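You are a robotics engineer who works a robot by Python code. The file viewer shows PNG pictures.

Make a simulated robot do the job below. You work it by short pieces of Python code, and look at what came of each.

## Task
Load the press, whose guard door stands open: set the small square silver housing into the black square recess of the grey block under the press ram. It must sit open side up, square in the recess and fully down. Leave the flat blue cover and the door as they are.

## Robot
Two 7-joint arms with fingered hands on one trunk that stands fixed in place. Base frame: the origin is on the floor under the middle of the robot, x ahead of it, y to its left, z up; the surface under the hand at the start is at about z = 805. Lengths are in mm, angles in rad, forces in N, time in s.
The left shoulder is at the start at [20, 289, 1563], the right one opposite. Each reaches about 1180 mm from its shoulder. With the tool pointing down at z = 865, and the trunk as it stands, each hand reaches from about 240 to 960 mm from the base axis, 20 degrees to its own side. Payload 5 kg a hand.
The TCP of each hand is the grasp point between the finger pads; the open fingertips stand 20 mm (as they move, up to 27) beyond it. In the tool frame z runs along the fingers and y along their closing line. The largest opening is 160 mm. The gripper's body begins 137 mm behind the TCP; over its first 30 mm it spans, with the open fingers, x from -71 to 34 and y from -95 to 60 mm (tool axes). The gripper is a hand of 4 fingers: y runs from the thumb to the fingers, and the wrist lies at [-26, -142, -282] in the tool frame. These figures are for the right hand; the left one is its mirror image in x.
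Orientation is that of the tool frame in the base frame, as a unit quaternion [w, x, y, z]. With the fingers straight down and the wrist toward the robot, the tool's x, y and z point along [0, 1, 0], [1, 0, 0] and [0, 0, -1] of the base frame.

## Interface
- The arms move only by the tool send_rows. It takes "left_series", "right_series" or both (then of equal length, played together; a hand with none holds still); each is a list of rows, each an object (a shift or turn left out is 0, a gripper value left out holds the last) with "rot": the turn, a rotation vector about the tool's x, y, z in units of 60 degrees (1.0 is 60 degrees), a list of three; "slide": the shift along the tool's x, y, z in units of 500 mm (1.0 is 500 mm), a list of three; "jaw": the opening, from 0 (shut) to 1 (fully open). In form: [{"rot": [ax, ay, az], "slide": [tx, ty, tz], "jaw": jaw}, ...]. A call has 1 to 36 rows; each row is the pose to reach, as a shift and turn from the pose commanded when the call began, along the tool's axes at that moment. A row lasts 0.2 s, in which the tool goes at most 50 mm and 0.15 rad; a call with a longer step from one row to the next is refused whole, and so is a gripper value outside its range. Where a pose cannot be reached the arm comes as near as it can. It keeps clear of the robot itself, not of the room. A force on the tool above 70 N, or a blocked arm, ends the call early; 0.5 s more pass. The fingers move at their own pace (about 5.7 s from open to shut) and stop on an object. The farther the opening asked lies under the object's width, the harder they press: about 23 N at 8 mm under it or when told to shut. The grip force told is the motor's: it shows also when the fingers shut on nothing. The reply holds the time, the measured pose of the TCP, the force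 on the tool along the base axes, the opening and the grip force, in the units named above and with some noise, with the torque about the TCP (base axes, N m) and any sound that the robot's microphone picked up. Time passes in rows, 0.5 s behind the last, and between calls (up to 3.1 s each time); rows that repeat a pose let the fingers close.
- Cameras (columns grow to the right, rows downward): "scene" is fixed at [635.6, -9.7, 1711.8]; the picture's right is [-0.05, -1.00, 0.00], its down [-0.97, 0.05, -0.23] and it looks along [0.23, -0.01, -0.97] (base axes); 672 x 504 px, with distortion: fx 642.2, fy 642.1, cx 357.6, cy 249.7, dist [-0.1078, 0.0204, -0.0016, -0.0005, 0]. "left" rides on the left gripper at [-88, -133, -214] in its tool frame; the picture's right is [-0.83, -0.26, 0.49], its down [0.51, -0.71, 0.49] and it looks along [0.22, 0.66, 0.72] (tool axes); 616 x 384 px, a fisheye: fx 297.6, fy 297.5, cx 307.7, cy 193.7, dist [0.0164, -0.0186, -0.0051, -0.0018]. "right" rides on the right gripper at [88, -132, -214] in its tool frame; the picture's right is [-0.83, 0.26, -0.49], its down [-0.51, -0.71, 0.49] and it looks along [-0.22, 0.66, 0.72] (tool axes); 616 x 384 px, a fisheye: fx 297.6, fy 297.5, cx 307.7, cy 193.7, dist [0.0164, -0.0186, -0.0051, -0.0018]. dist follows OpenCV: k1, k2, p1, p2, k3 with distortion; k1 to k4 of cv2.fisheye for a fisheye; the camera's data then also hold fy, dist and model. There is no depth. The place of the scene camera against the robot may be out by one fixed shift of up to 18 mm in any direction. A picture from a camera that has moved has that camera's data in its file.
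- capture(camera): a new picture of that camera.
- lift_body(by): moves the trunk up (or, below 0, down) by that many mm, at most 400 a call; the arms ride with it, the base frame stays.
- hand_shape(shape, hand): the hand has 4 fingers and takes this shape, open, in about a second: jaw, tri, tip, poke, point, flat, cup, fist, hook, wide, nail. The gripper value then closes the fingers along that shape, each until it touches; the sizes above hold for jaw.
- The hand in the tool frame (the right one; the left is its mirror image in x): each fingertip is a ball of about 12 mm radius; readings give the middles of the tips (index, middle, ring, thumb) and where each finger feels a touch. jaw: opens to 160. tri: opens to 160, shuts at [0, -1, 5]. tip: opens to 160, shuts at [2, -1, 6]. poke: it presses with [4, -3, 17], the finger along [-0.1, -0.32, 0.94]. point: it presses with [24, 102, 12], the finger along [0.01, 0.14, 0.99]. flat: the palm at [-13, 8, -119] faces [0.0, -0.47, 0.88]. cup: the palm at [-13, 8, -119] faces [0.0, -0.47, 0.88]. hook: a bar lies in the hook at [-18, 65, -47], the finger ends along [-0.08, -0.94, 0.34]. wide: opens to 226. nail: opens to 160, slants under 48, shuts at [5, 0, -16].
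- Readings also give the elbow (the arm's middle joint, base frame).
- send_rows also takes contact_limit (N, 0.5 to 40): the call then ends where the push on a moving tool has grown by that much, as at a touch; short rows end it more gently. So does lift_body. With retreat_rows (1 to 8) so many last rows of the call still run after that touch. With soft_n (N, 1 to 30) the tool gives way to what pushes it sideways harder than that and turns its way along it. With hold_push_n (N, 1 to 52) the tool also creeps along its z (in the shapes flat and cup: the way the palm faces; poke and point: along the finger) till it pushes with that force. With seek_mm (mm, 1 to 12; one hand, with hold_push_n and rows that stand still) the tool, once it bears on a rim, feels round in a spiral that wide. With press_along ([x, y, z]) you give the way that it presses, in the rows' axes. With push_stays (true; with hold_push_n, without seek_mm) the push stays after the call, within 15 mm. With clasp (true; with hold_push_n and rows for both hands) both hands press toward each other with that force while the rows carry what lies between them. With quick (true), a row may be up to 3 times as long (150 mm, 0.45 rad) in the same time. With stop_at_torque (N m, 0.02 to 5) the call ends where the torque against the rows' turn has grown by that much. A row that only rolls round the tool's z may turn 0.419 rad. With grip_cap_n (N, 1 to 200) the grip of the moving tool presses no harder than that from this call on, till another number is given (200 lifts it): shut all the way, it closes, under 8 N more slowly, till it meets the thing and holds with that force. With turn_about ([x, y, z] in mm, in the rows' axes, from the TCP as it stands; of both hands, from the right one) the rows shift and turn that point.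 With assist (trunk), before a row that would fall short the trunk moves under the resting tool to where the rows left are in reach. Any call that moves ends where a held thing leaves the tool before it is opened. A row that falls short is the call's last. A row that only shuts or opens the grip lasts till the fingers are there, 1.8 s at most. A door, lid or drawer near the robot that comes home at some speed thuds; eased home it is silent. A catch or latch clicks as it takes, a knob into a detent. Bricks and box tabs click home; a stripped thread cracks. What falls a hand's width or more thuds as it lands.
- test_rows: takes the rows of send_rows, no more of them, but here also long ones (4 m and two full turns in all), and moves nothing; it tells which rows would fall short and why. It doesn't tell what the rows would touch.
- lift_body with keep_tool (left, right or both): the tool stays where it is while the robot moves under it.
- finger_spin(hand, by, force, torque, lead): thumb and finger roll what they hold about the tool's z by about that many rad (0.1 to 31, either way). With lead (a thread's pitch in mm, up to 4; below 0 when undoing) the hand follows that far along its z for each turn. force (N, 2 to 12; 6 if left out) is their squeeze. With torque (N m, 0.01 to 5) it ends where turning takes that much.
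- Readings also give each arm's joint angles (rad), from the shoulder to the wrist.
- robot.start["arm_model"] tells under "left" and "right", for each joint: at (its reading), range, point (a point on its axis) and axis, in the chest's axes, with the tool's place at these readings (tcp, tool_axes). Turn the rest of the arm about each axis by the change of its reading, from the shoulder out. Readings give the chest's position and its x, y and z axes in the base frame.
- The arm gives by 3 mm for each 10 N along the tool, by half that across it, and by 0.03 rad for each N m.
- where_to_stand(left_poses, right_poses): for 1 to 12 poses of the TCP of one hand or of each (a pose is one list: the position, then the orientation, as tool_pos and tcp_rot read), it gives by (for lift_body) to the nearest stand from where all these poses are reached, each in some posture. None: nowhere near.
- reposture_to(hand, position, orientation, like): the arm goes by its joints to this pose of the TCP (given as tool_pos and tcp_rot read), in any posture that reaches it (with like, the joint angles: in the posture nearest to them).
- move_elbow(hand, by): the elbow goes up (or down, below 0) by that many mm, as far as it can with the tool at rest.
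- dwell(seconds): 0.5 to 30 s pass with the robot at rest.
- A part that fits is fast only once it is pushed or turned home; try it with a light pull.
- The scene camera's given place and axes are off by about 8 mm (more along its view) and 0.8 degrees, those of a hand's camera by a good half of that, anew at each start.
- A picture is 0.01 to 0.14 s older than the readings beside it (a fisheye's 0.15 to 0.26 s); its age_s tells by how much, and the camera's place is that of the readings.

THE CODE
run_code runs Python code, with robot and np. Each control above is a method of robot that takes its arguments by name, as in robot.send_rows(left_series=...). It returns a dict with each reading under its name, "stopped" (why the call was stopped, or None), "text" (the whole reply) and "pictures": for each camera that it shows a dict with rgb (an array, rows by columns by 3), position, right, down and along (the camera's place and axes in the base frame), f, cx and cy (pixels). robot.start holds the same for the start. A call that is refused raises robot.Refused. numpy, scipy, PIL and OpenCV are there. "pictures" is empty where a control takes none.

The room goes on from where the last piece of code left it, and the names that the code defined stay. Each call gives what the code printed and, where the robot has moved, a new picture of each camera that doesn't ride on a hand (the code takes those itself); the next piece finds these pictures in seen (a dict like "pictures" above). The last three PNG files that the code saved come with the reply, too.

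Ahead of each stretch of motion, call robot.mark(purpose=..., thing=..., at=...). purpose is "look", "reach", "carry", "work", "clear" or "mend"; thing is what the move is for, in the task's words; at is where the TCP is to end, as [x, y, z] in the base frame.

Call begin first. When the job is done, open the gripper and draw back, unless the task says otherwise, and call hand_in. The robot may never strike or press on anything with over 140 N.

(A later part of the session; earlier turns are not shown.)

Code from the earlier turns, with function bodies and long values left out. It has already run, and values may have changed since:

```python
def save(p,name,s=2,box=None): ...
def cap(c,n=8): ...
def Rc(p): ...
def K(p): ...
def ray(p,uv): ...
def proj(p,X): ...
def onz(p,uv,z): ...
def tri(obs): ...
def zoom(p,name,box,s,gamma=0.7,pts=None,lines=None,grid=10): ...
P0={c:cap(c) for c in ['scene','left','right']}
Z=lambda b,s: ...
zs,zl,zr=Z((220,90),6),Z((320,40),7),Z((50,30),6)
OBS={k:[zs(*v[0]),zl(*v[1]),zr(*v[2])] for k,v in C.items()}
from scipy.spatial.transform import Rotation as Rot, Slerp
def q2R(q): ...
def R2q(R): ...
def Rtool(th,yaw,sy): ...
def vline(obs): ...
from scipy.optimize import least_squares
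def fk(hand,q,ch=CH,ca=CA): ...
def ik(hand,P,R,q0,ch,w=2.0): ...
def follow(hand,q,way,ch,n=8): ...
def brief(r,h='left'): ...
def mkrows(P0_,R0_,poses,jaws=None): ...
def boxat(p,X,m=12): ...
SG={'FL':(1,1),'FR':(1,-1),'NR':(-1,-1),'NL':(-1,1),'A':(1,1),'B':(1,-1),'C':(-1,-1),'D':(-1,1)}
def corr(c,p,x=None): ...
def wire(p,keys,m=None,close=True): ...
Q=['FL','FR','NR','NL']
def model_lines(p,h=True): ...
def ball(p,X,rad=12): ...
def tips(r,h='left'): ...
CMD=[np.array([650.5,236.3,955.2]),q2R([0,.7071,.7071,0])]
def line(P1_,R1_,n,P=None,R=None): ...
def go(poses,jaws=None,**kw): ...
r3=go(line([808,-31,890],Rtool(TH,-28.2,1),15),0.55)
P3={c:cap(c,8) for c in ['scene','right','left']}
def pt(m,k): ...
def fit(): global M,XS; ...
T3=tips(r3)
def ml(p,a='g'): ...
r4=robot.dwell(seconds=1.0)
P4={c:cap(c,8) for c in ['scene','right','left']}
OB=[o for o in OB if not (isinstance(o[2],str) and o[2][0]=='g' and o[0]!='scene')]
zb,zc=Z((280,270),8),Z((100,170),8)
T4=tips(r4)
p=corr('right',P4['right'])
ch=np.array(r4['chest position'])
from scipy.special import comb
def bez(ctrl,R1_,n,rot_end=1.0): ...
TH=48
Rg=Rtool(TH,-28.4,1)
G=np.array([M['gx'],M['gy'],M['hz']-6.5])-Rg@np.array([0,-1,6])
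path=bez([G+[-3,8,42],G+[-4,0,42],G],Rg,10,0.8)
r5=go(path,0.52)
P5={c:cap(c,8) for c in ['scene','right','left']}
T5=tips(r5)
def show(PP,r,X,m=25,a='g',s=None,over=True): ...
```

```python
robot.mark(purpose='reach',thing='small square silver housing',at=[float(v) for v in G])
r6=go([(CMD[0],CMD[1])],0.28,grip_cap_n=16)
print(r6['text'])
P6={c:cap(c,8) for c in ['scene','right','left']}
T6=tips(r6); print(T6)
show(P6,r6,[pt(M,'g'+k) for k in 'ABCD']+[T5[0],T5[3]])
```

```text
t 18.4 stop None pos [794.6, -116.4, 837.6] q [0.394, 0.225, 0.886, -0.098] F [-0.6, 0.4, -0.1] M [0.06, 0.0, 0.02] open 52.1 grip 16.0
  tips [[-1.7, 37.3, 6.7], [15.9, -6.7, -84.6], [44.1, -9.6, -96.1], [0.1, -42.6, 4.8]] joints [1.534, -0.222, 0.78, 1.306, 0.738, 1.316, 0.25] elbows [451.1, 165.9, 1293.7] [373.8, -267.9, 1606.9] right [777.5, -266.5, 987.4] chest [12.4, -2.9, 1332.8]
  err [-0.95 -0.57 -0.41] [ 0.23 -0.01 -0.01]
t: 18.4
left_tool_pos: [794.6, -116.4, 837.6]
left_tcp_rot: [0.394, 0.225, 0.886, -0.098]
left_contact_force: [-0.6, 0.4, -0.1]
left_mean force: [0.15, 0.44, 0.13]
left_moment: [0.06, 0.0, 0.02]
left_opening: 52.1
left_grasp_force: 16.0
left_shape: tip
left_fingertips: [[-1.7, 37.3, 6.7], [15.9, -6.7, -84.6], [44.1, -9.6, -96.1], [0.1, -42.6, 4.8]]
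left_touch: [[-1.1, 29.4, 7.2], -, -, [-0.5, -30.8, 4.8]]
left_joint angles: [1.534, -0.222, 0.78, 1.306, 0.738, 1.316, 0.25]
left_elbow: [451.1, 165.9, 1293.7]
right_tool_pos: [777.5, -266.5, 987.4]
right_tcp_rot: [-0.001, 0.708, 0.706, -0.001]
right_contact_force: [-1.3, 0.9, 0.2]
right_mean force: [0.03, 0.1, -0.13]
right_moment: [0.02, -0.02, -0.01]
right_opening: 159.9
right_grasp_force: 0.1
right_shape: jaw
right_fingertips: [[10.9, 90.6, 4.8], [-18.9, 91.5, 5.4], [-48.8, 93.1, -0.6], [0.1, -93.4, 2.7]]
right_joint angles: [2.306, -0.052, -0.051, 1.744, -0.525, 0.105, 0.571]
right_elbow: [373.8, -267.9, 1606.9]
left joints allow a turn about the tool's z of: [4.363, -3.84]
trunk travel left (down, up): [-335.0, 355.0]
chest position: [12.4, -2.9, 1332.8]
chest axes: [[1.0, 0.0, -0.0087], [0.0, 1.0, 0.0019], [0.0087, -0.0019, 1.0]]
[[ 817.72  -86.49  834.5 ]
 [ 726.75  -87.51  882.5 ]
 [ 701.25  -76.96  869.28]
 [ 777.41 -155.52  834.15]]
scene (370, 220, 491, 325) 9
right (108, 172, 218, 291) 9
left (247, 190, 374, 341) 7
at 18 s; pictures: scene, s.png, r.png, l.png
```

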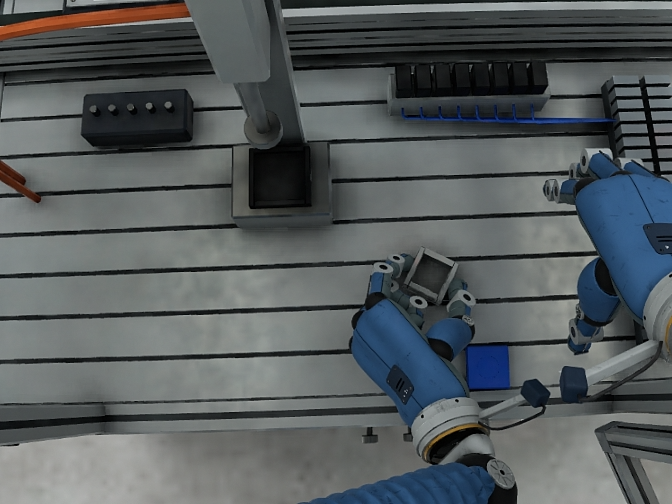

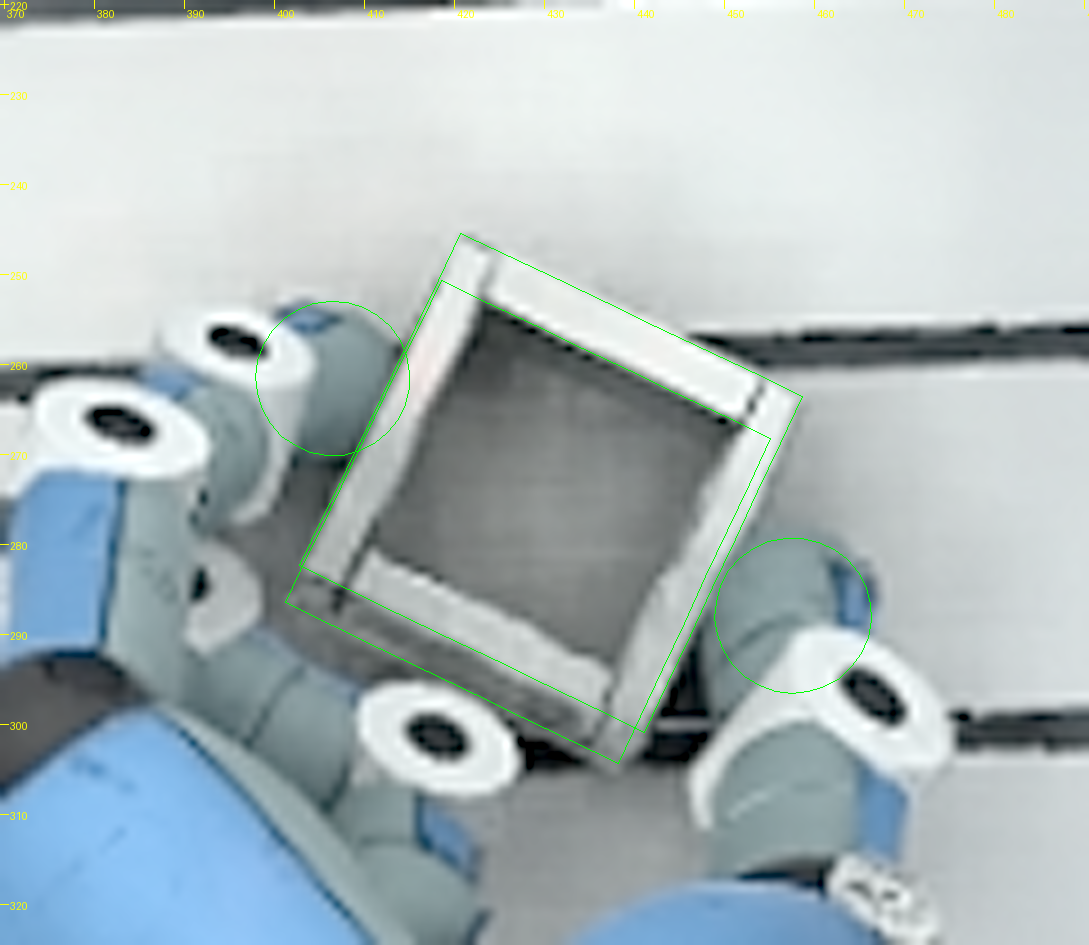

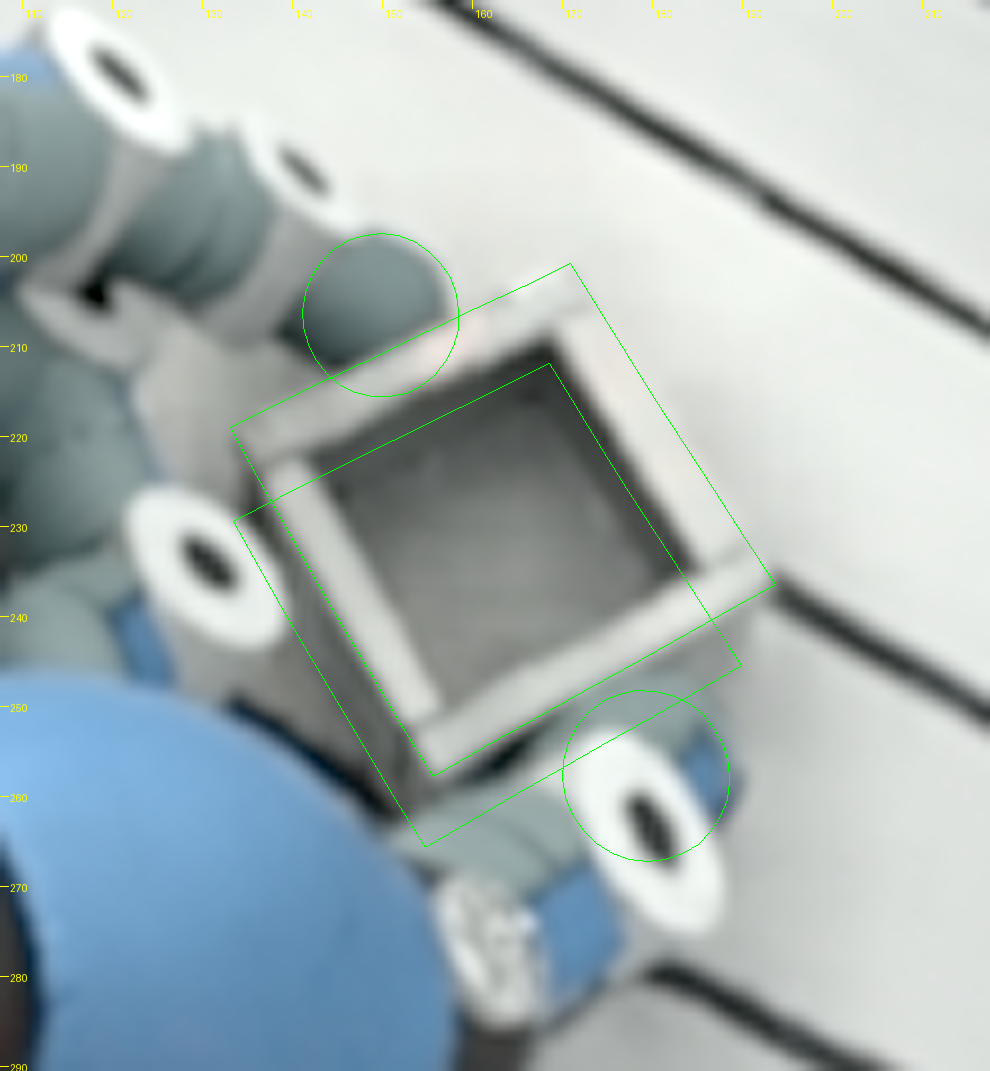

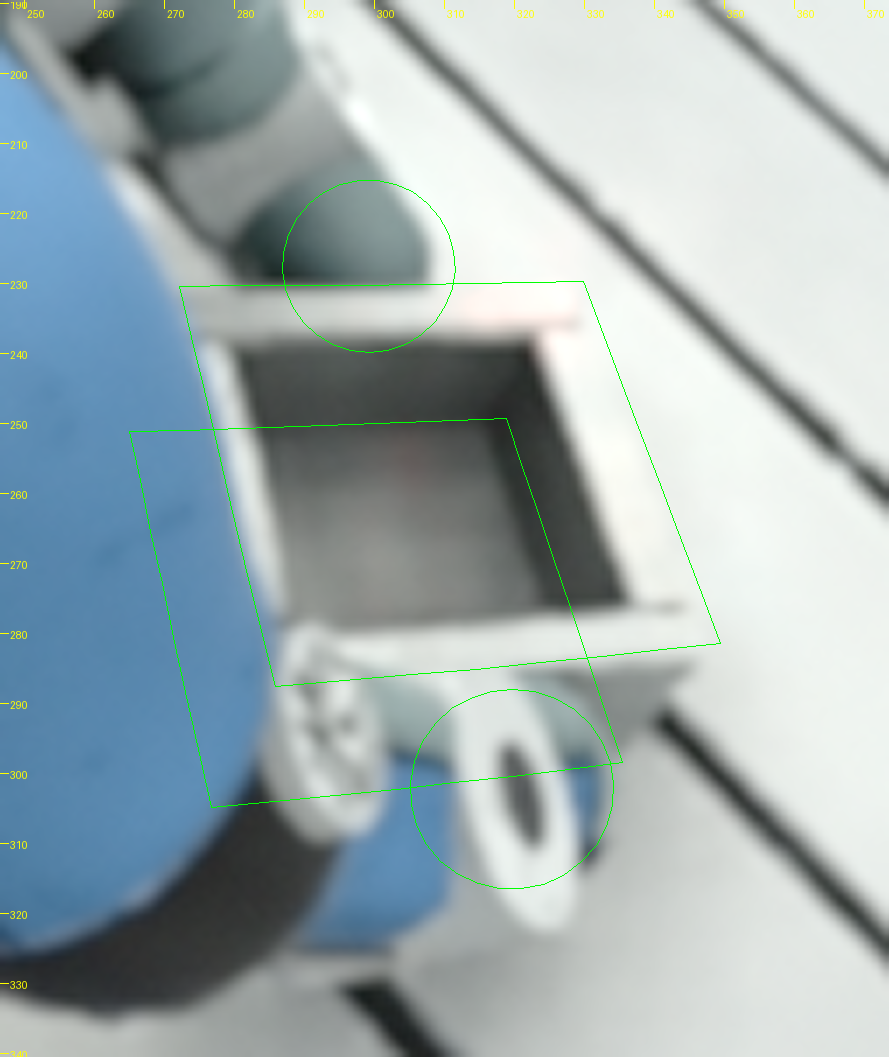

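```python
CMD[0]=np.array([794.7,-116.4,837.7])
Rp=Rtool(TH,0,1); H=np.array([933.3,86,919])
path=bez([CMD[0]+[0,0,65],[805,-95,930],[860,0,922],H],Rp,18,0.9)
for P,R in path: print(P,'bottom',round(P[2]-30.5,1))
robot.mark(purpose='carry',thing='small square silver housing',at=[933.3,86,891])
r7=go(path)
print(r7['text'])
P7={c:cap(c,8) for c in ['scene','right','left']}
M0=dict(M)
HL={k:(pt(M0,k)+[-.2,-.4,0]-np.array(r6['left_tool_pos']))@q2R(r6['left_tcp_rot']) for k in ['gA','gB','gC','gD','g0A','g0B','g0C','g0D']}
def held(r): return {k:np.array(r['left_tool_pos'])+q2R(r['left_tcp_rot'])@v for k,v in HL.items()}
def show2(PP,r,m=22,over=True):
    h=held(r); X=list(h.values())+[pt(M,'r'+k) for k in Q]
    for c in PP:
        p=corr(c,PP[c]); b=boxat(p,X,m); sc=int(1100/max(b[2]-b[0],b[3]-b[1])); print(c,b,sc)
        zoom(p,c[0]+'.png',b,sc,gamma=.6,lines=(model_lines(p,False)+[wire(p,[h[a+k] for k in 'ABCD']) for a in ['g','g0']]) if over else None)
show2(P7,r7); print(held(r7))
```

```text
[ 794.71 -116.39  840.33] bottom 809.8
[ 794.81 -116.18  847.83] bottom 817.3
[ 795.31 -115.18  859.53] bottom 829.0
[ 796.95 -112.07  874.5 ] bottom 844.0
[ 801.14 -104.45  890.66] bottom 860.2
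[808.99 -90.77 904.13] bottom 873.6
[819.74 -72.83 912.81] bottom 882.3
[832.1  -52.98 917.73] bottom 887.2
[845.34 -32.51 920.26] bottom 889.8
[858.99 -12.17 921.31] bottom 890.8
[872.64   7.46 921.49] bottom 891.0
[885.92  25.87 921.19] bottom 890.7
[898.41  42.58 920.67] bottom 890.2
[909.7   57.16 920.12] bottom 889.6
[919.31  69.18 919.64] bottom 889.1
[926.77  78.25 919.28] bottom 888.8
[931.59  83.99 919.07] bottom 888.6
[933.3  86.  919. ] bottom 888.5
t 22.5 stop None pos [934.5, 87.2, 920.2] q [0.407, 0.001, 0.913, -0.001] F [0.8, -0.5, -2.7] M [0.0, 0.03, 0.01] open 52.1 grip 16.4
  tips [[-0.5, 38.1, 6.7], [16.3, -3.7, -92.6], [46.3, -6.9, -104.3], [0.1, -42.6, 4.8]] joints [1.566, -0.11, 0.853, 0.967, 1.009, 1.393, 0.082] elbows [460.8, 214.9, 1305.2] [373.4, -269.5, 1606.6] right [777.6, -266.5, 987.3] chest [12.1, -2.4, 1331.4]
  err [1.2 1.2 1.2] [-0.06 -0.05 -0.15]
t: 22.5
left_tool_pos: [934.5, 87.2, 920.2]
left_tcp_rot: [0.407, 0.001, 0.913, -0.001]
left_contact_force: [0.8, -0.5, -2.7]
left_moment: [0.0, 0.03, 0.01]
left_opening: 52.1
left_grasp_force: 16.4
left_shape: tip
left_fingertips: [[-0.5, 38.1, 6.7], [16.3, -3.7, -92.6], [46.3, -6.9, -104.3], [0.1, -42.6, 4.8]]
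left_touch: [[-0.8, 29.1, 8.0], -, -, [0.0, -31.2, 5.2]]
left_joint angles: [1.566, -0.11, 0.853, 0.967, 1.009, 1.393, 0.082]
left_elbow: [460.8, 214.9, 1305.2]
right_tool_pos: [777.6, -266.5, 987.3]
right_tcp_rot: [-0.001, 0.708, 0.706, -0.001]
right_contact_force: [0.3, 0.4, 0.6]
right_moment: [0.04, 0.0, 0.0]
right_opening: 159.9
right_grasp_force: 0.0
right_shape: jaw
right_fingertips: [[10.9, 90.6, 4.8], [-18.9, 91.5, 5.4], [-48.8, 93.1, -0.6], [0.1, -93.4, 2.7]]
right_joint angles: [2.307, -0.051, -0.051, 1.747, -0.525, 0.108, 0.571]
right_elbow: [373.4, -269.5, 1606.6]
left joints allow a turn about the tool's z of: [4.712, -4.014]
trunk travel left (down, up): [-335.0, 355.0]
chest position: [12.1, -2.4, 1331.4]
chest axes: [[1.0, 0.0, -0.0096], [0.0, 1.0, 0.0012], [0.0096, -0.0012, 1.0]]
scene (227, 118, 331, 227) 10
right (55, 18, 168, 128) 9
left (224, 205, 370, 346) 7
{'gA': array([969.  , 115.72, 923.06]), 'gB': array([968.54,  57.24, 923.33]), 'gC': array([910.05,  57.7 , 923.17]), 'gD': array([910.52, 116.18, 922.89]), 'g0A': array([969.09, 115.56, 889.97]), 'g0B': array([968.63,  57.08, 890.24]), 'g0C': array([910.14,  57.55, 890.08]), 'g0D': array([910.61, 116.03, 889.81])}
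at 22 s; pictures: scene, s.png, r.png, l.png
```

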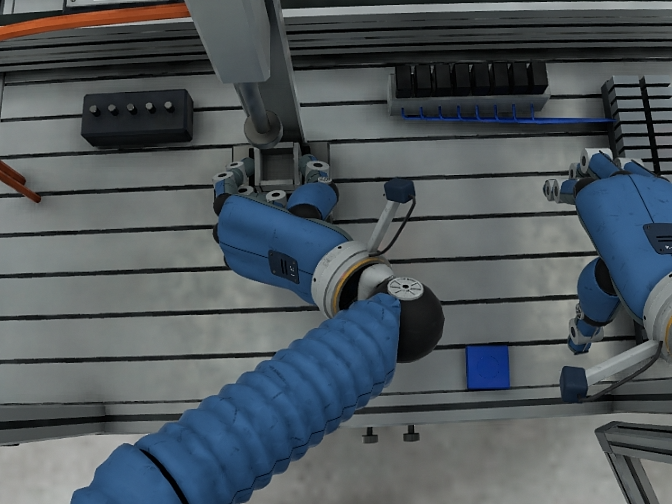

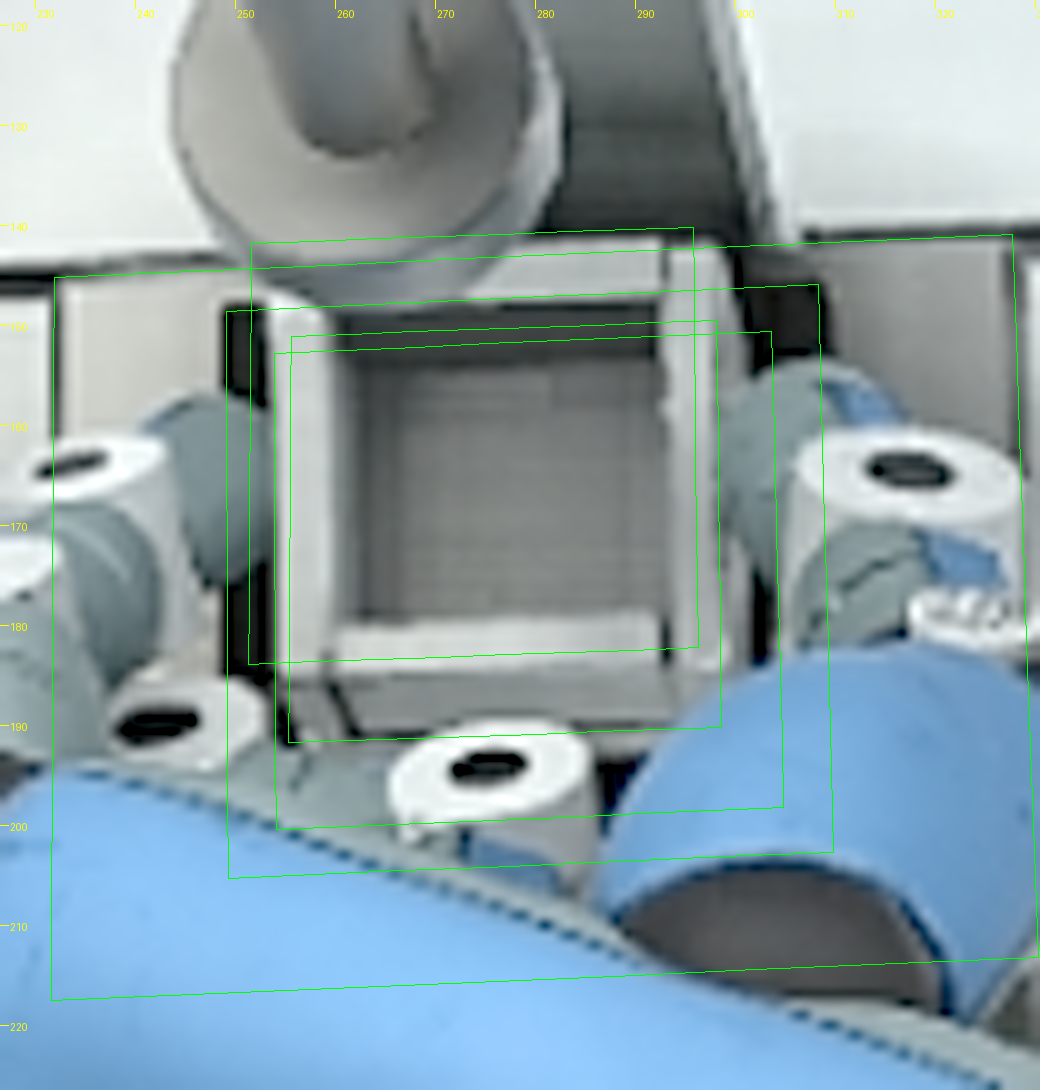

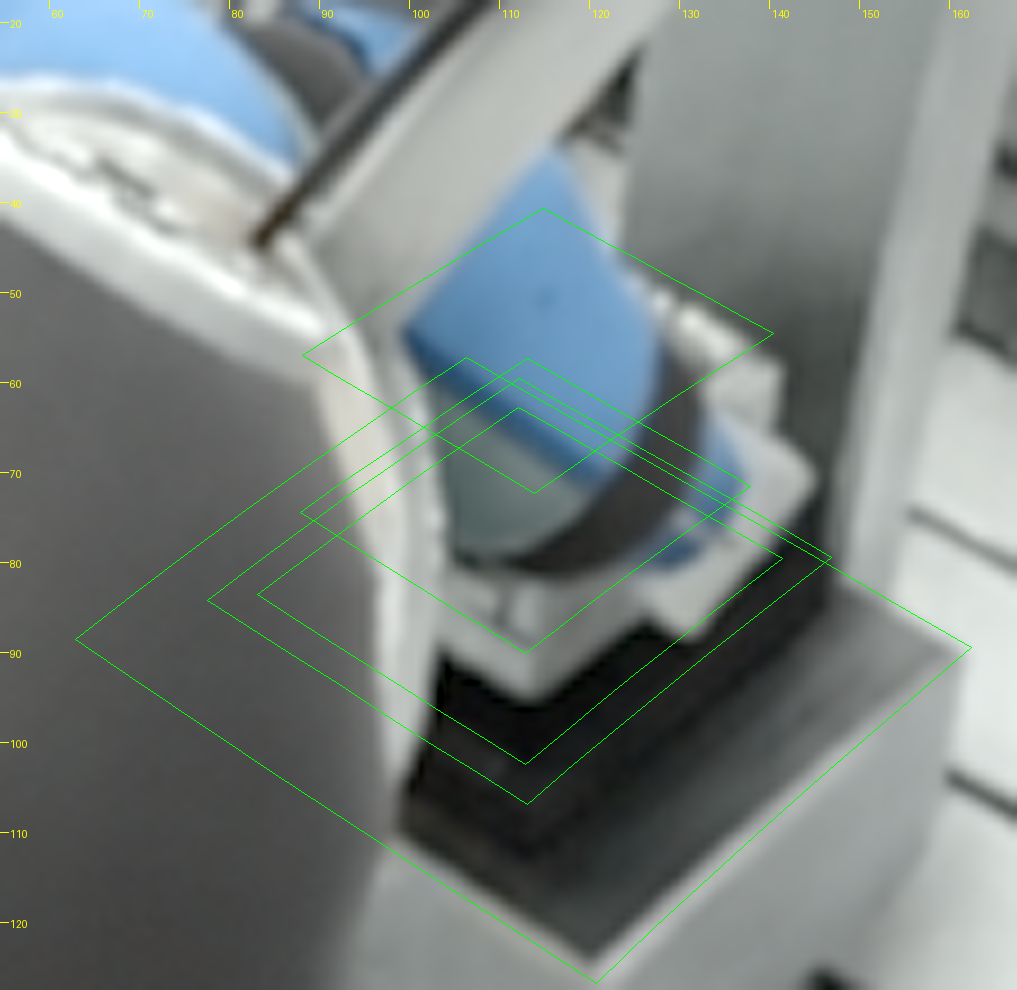

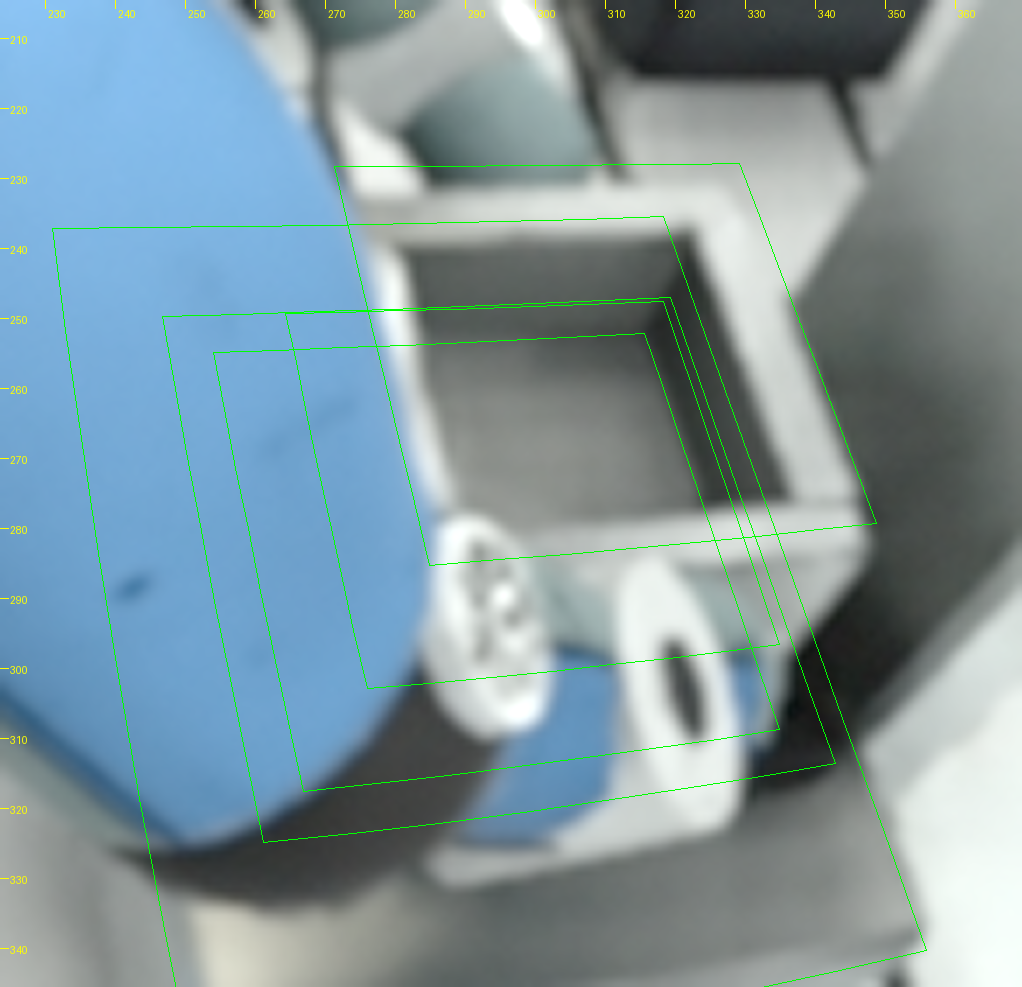

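```python
r8=robot.dwell(seconds=0.5); brief(r8); print(r8['left_mean force'])
P8={c:cap(c,8) for c in ['scene','right','left']}
show2(P8,r8); print(held(r8))
```

```text
t 23.0 stop None pos [934.7, 87.5, 920.7] q [0.408, -0.001, 0.913, 0.0] F [0.4, -0.2, -2.5] M [0.05, -0.01, 0.01] open 52.1 grip 16.0
  tips [[-0.5, 38.1, 6.7], [16.3, -3.7, -92.6], [46.3, -6.9, -104.3], [0.1, -42.6, 4.8]] joints [1.566, -0.11, 0.853, 0.967, 1.007, 1.393, 0.084] elbows [460.8, 214.9, 1305.2] [373.4, -269.5, 1606.6] right [777.7, -266.4, 987.4] chest [12.1, -2.4, 1331.4]
[0.08, -0.08, -2.64]
scene (227, 117, 331, 227) 10
right (55, 18, 168, 128) 9
left (224, 205, 370, 347) 7
{'gA': array([969.07, 116.17, 923.62]), 'gB': array([968.86,  57.69, 923.88]), 'gC': array([910.38,  57.89, 923.62]), 'gD': array([910.59, 116.37, 923.36]), 'g0A': array([969.22, 116.02, 890.54]), 'g0B': array([969.01,  57.54, 890.8 ]), 'g0C': array([910.53,  57.74, 890.53]), 'g0D': array([910.74, 116.23, 890.27])}
at 23 s; pictures: scene, s.png, r.png, l.png
```

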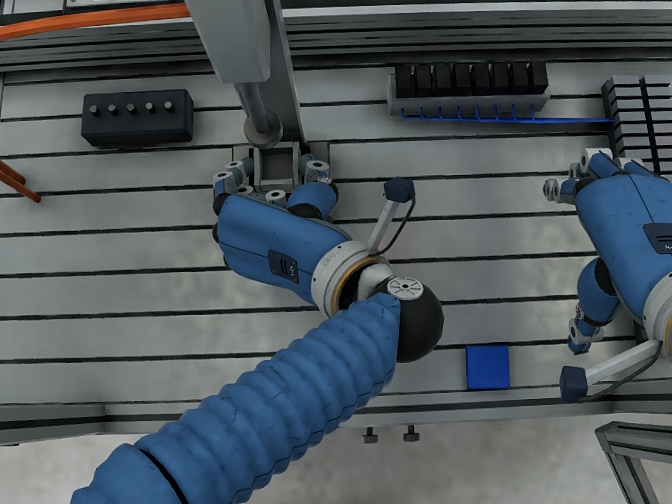

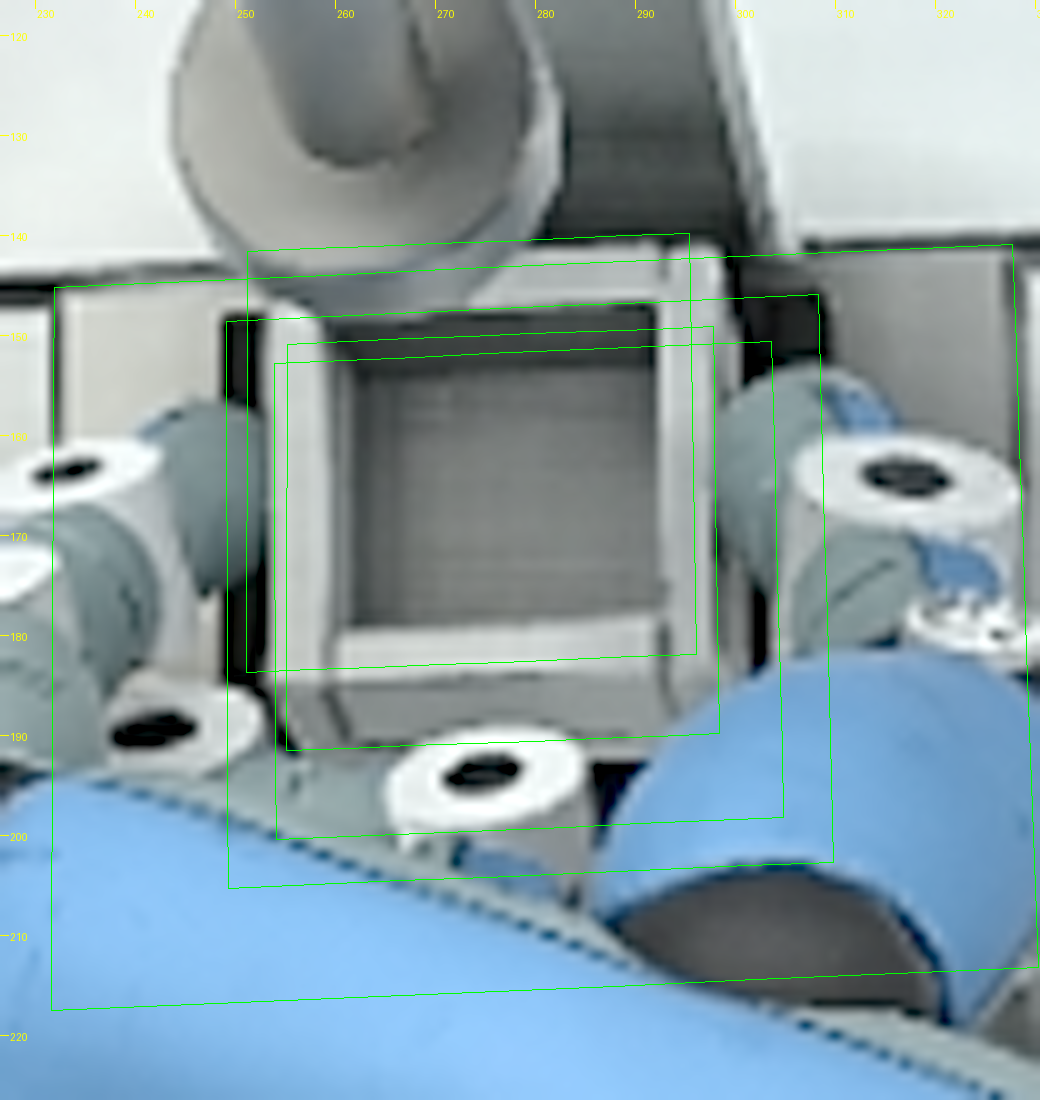

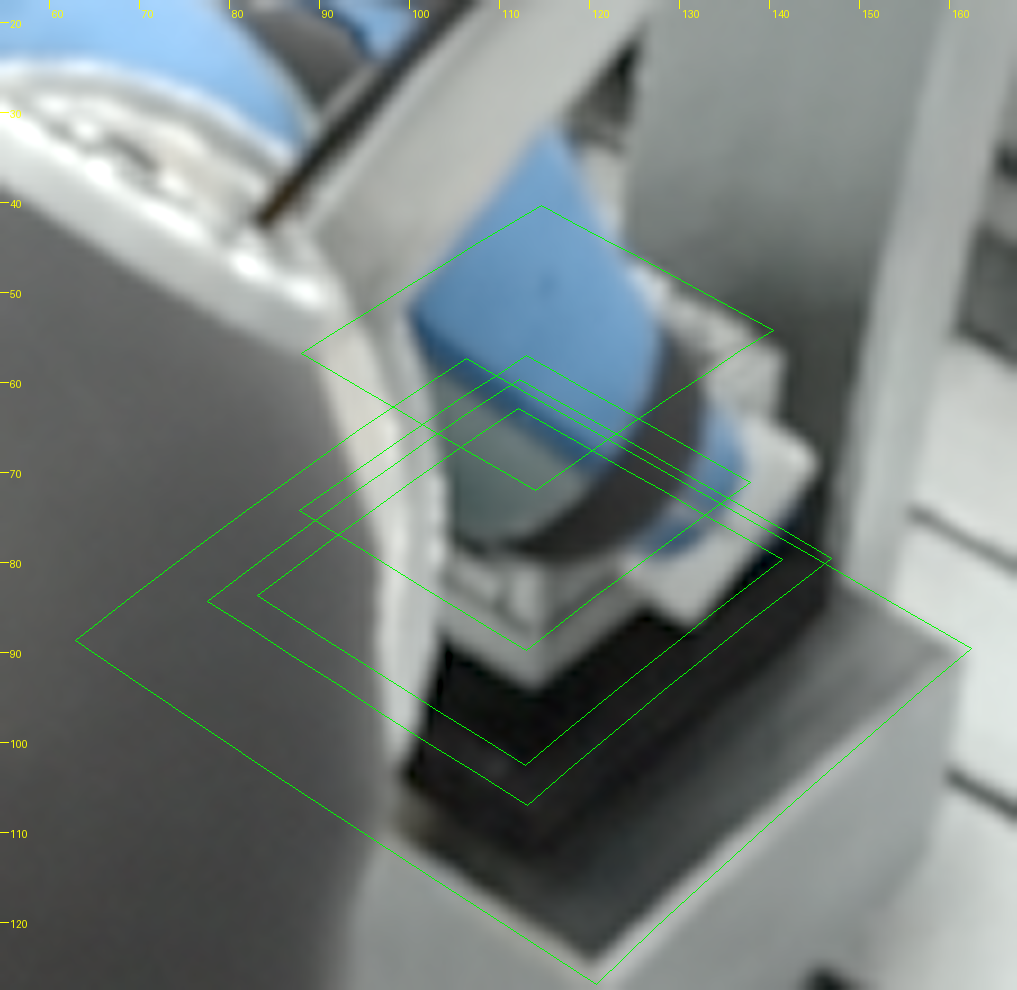

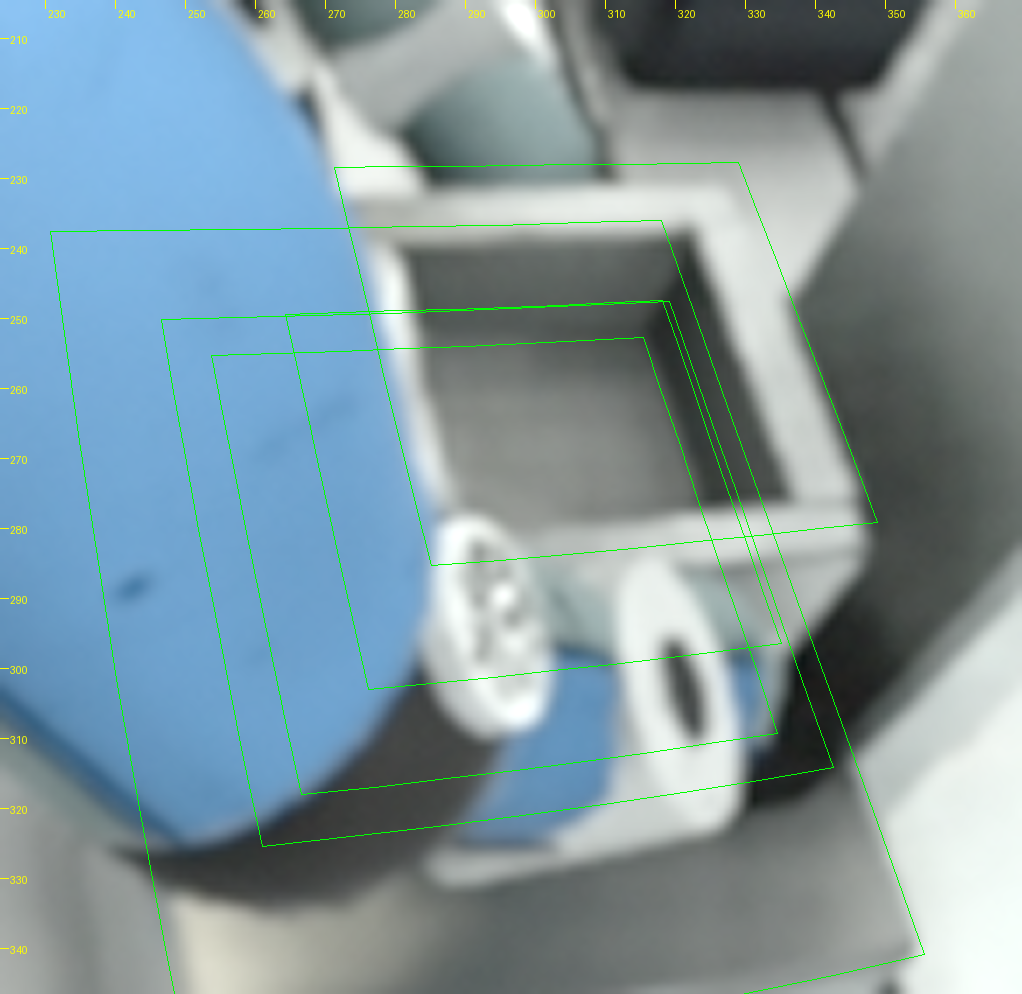

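```python
za,zb,zc=Z((227,117),10),Z((224,205),7),Z((55,18),9)
ob=[('scene','B',1,za(717,238)),('scene','C',1,za(722,668)),('scene','D',1,za(268,687)),('scene','C',0,za(744,757)),('left','A',1,zb(735,180)+[.3,.8]),('left','B',1,zb(873,545)+[.3,.8]),('right','C',0,zc(533,692))]
PC={c:corr(c,P8[c]) for c in P8}
def f(x):
    R=Rot.from_rotvec(np.radians(x[3:6])).as_matrix()
    return np.r_[np.concatenate([proj(PC[c],x[:3]+R@[SG[k][0]*29.3,SG[k][1]*29.3,0 if top else -x[6]])[0]-uv for c,k,top,uv in ob]),x[3]/2,x[4]/4,(x[6]-34)/3]
s=least_squares(f,[938,85,922,0,0,0,34]); print(s.x,s.fun)
print('recess',M['bx'],M['by'],M['rz'], onz(PC['scene'],[zs(203,378),zs(507,364),zs(513,653),zs(205,665)],M['rz']))
zoom(P8['left'],'l.png',(0,0,616,384),2,grid=50)
```

```text
[938.72  84.   921.78  -0.01  -0.87  -0.4   36.91] [-0.2   0.67 -0.11 -0.03  0.32 -0.34  0.1  -0.46 -0.1   0.02 -0.22  0.11  0.07 -0.45 -0.01 -0.22  0.97]
recess 938.3193542730012 85.46612025749558 874.1711619122855 [[973.61 121.17 874.17]
 [973.88  50.29 874.17]
 [903.48  50.42 874.17]
 [903.66 120.84 874.17]]
at 23 s; pictures: l.png
```

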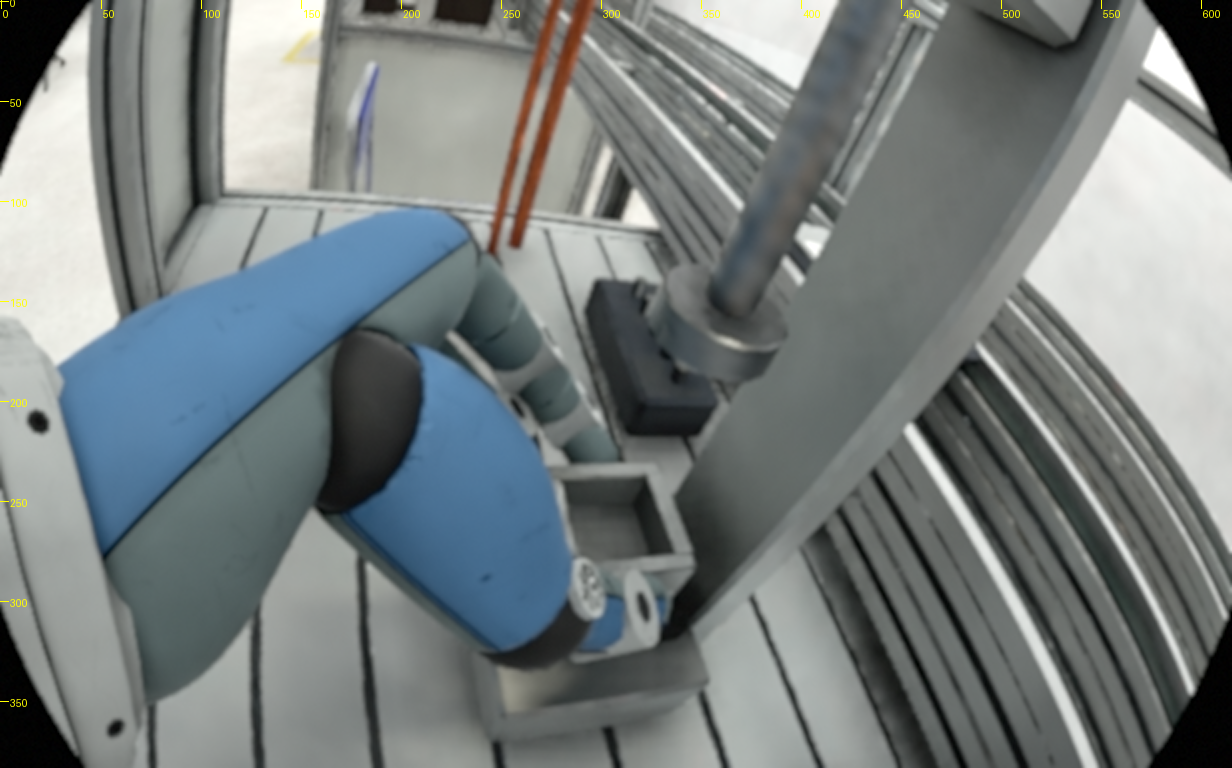

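```python
CMD[0]=np.array([934.6,87.4,920.5])
dz=[2,6,11,16,19,21.5,23.5,25,26.5,28,29.5,31,32.5,34]
path=[(CMD[0]+[-0.2,1.5*min(1,d/8),-d],Rp) for d in dz]
robot.mark(purpose='carry',thing='small square silver housing',at=[934.4,88.9,894])
r9=go(path,contact_limit=4)
print(r9['text'])
P9={c:cap(c,8) for c in ['scene','right','left']}
Rh=Rot.from_rotvec(np.radians(s.x[3:6])).as_matrix()
HL={a+k:(s.x[:3]+Rh@[SG[k][0]*29.3,SG[k][1]*29.3,0 if a=='g' else -s.x[6]]-np.array(r8['left_tool_pos']))@q2R(r8['left_tcp_rot']) for a in ['g','g0'] for k in 'ABCD'}
show2(P9,r9); print(held(r9),tips(r9))
```

```text
t 24.9 stop stopped in row 7 (left hand): the force on the tool changed by as much as was asked; the commanded pose now lies on the row's line, as far along as the tool got pos [932.9, 87.1, 902.9] q [0.408, 0.0, 0.913, 0.001] F [0.8, -1.1, -1.3] M [0.04, 0.01, 0.02] open 52.0 grip 15.8
  tips [[-0.5, 38.1, 6.7], [16.3, -3.7, -92.6], [46.3, -6.9, -104.3], [-1.1, -41.3, 5.7]] joints [1.539, -0.117, 0.841, 0.941, 0.998, 1.381, 0.089] elbows [458.1, 210.3, 1299.6] [373.4, -269.5, 1606.6] right [777.8, -266.2, 987.0] chest [12.1, -2.4, 1331.4]
  err [-1.5 -1.8 16.4] [ 0.1  -0.16  0.05]
t: 24.9
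left_tool_pos: [932.9, 87.1, 902.9]
left_tcp_rot: [0.408, 0.0, 0.913, 0.001]
left_contact_force: [0.8, -1.1, -1.3]
left_moment: [0.04, 0.01, 0.02]
left_opening: 52.0
left_grasp_force: 15.8
left_shape: tip
left_fingertips: [[-0.5, 38.1, 6.7], [16.3, -3.7, -92.6], [46.3, -6.9, -104.3], [-1.1, -41.3, 5.7]]
left_touch: [[-0.4, 28.2, 7.4], -, -, [-1.4, -31.2, 5.0]]
left_joint angles: [1.539, -0.117, 0.841, 0.941, 0.998, 1.381, 0.089]
left_elbow: [458.1, 210.3, 1299.6]
right_tool_pos: [777.8, -266.2, 987.0]
right_tcp_rot: [-0.001, 0.708, 0.706, -0.001]
right_contact_force: [-0.3, -0.1, 0.4]
right_moment: [-0.04, -0.03, -0.01]
right_opening: 159.9
right_grasp_force: 0.1
right_shape: jaw
right_fingertips: [[10.9, 90.6, 4.8], [-18.9, 91.5, 5.4], [-48.8, 93.1, -0.6], [0.1, -93.4, 2.7]]
right_joint angles: [2.307, -0.051, -0.051, 1.745, -0.525, 0.106, 0.571]
right_elbow: [373.4, -269.5, 1606.6]
left joints allow a turn about the tool's z of: [4.887, -4.014]
trunk travel left (down, up): [-334.0, 356.0]
chest position: [12.1, -2.4, 1331.4]
chest axes: [[1.0, 0.0001, -0.0095], [-0.0001, 1.0, 0.0013], [0.0095, -0.0013, 1.0]]
stopped in row 7 (left hand): the force on the tool changed by as much as was asked; the commanded pose now lies on the row's line, as far along as the tool got
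scene (227, 123, 331, 227) 10
right (55, 29, 169, 128) 9
left (228, 211, 373, 342) 7
{'gA': array([966.44, 112.66, 904.48]), 'gB': array([965.98,  54.06, 904.34]), 'gC': array([907.38,  54.53, 903.45]), 'gD': array([907.85, 113.13, 903.6 ]), 'g0A': array([967.  , 112.75, 867.58]), 'g0B': array([966.53,  54.15, 867.44]), 'g0C': array([907.94,  54.62, 866.55]), 'g0D': array([908.41, 113.21, 866.7 ])} [[938.19 125.21 898.87]
 [853.04  83.24 952.52]
 [824.32  80.05 937.97]
 [937.91  45.81 899.84]]
at 25 s; pictures: scene, s.png, r.png, l.png
```

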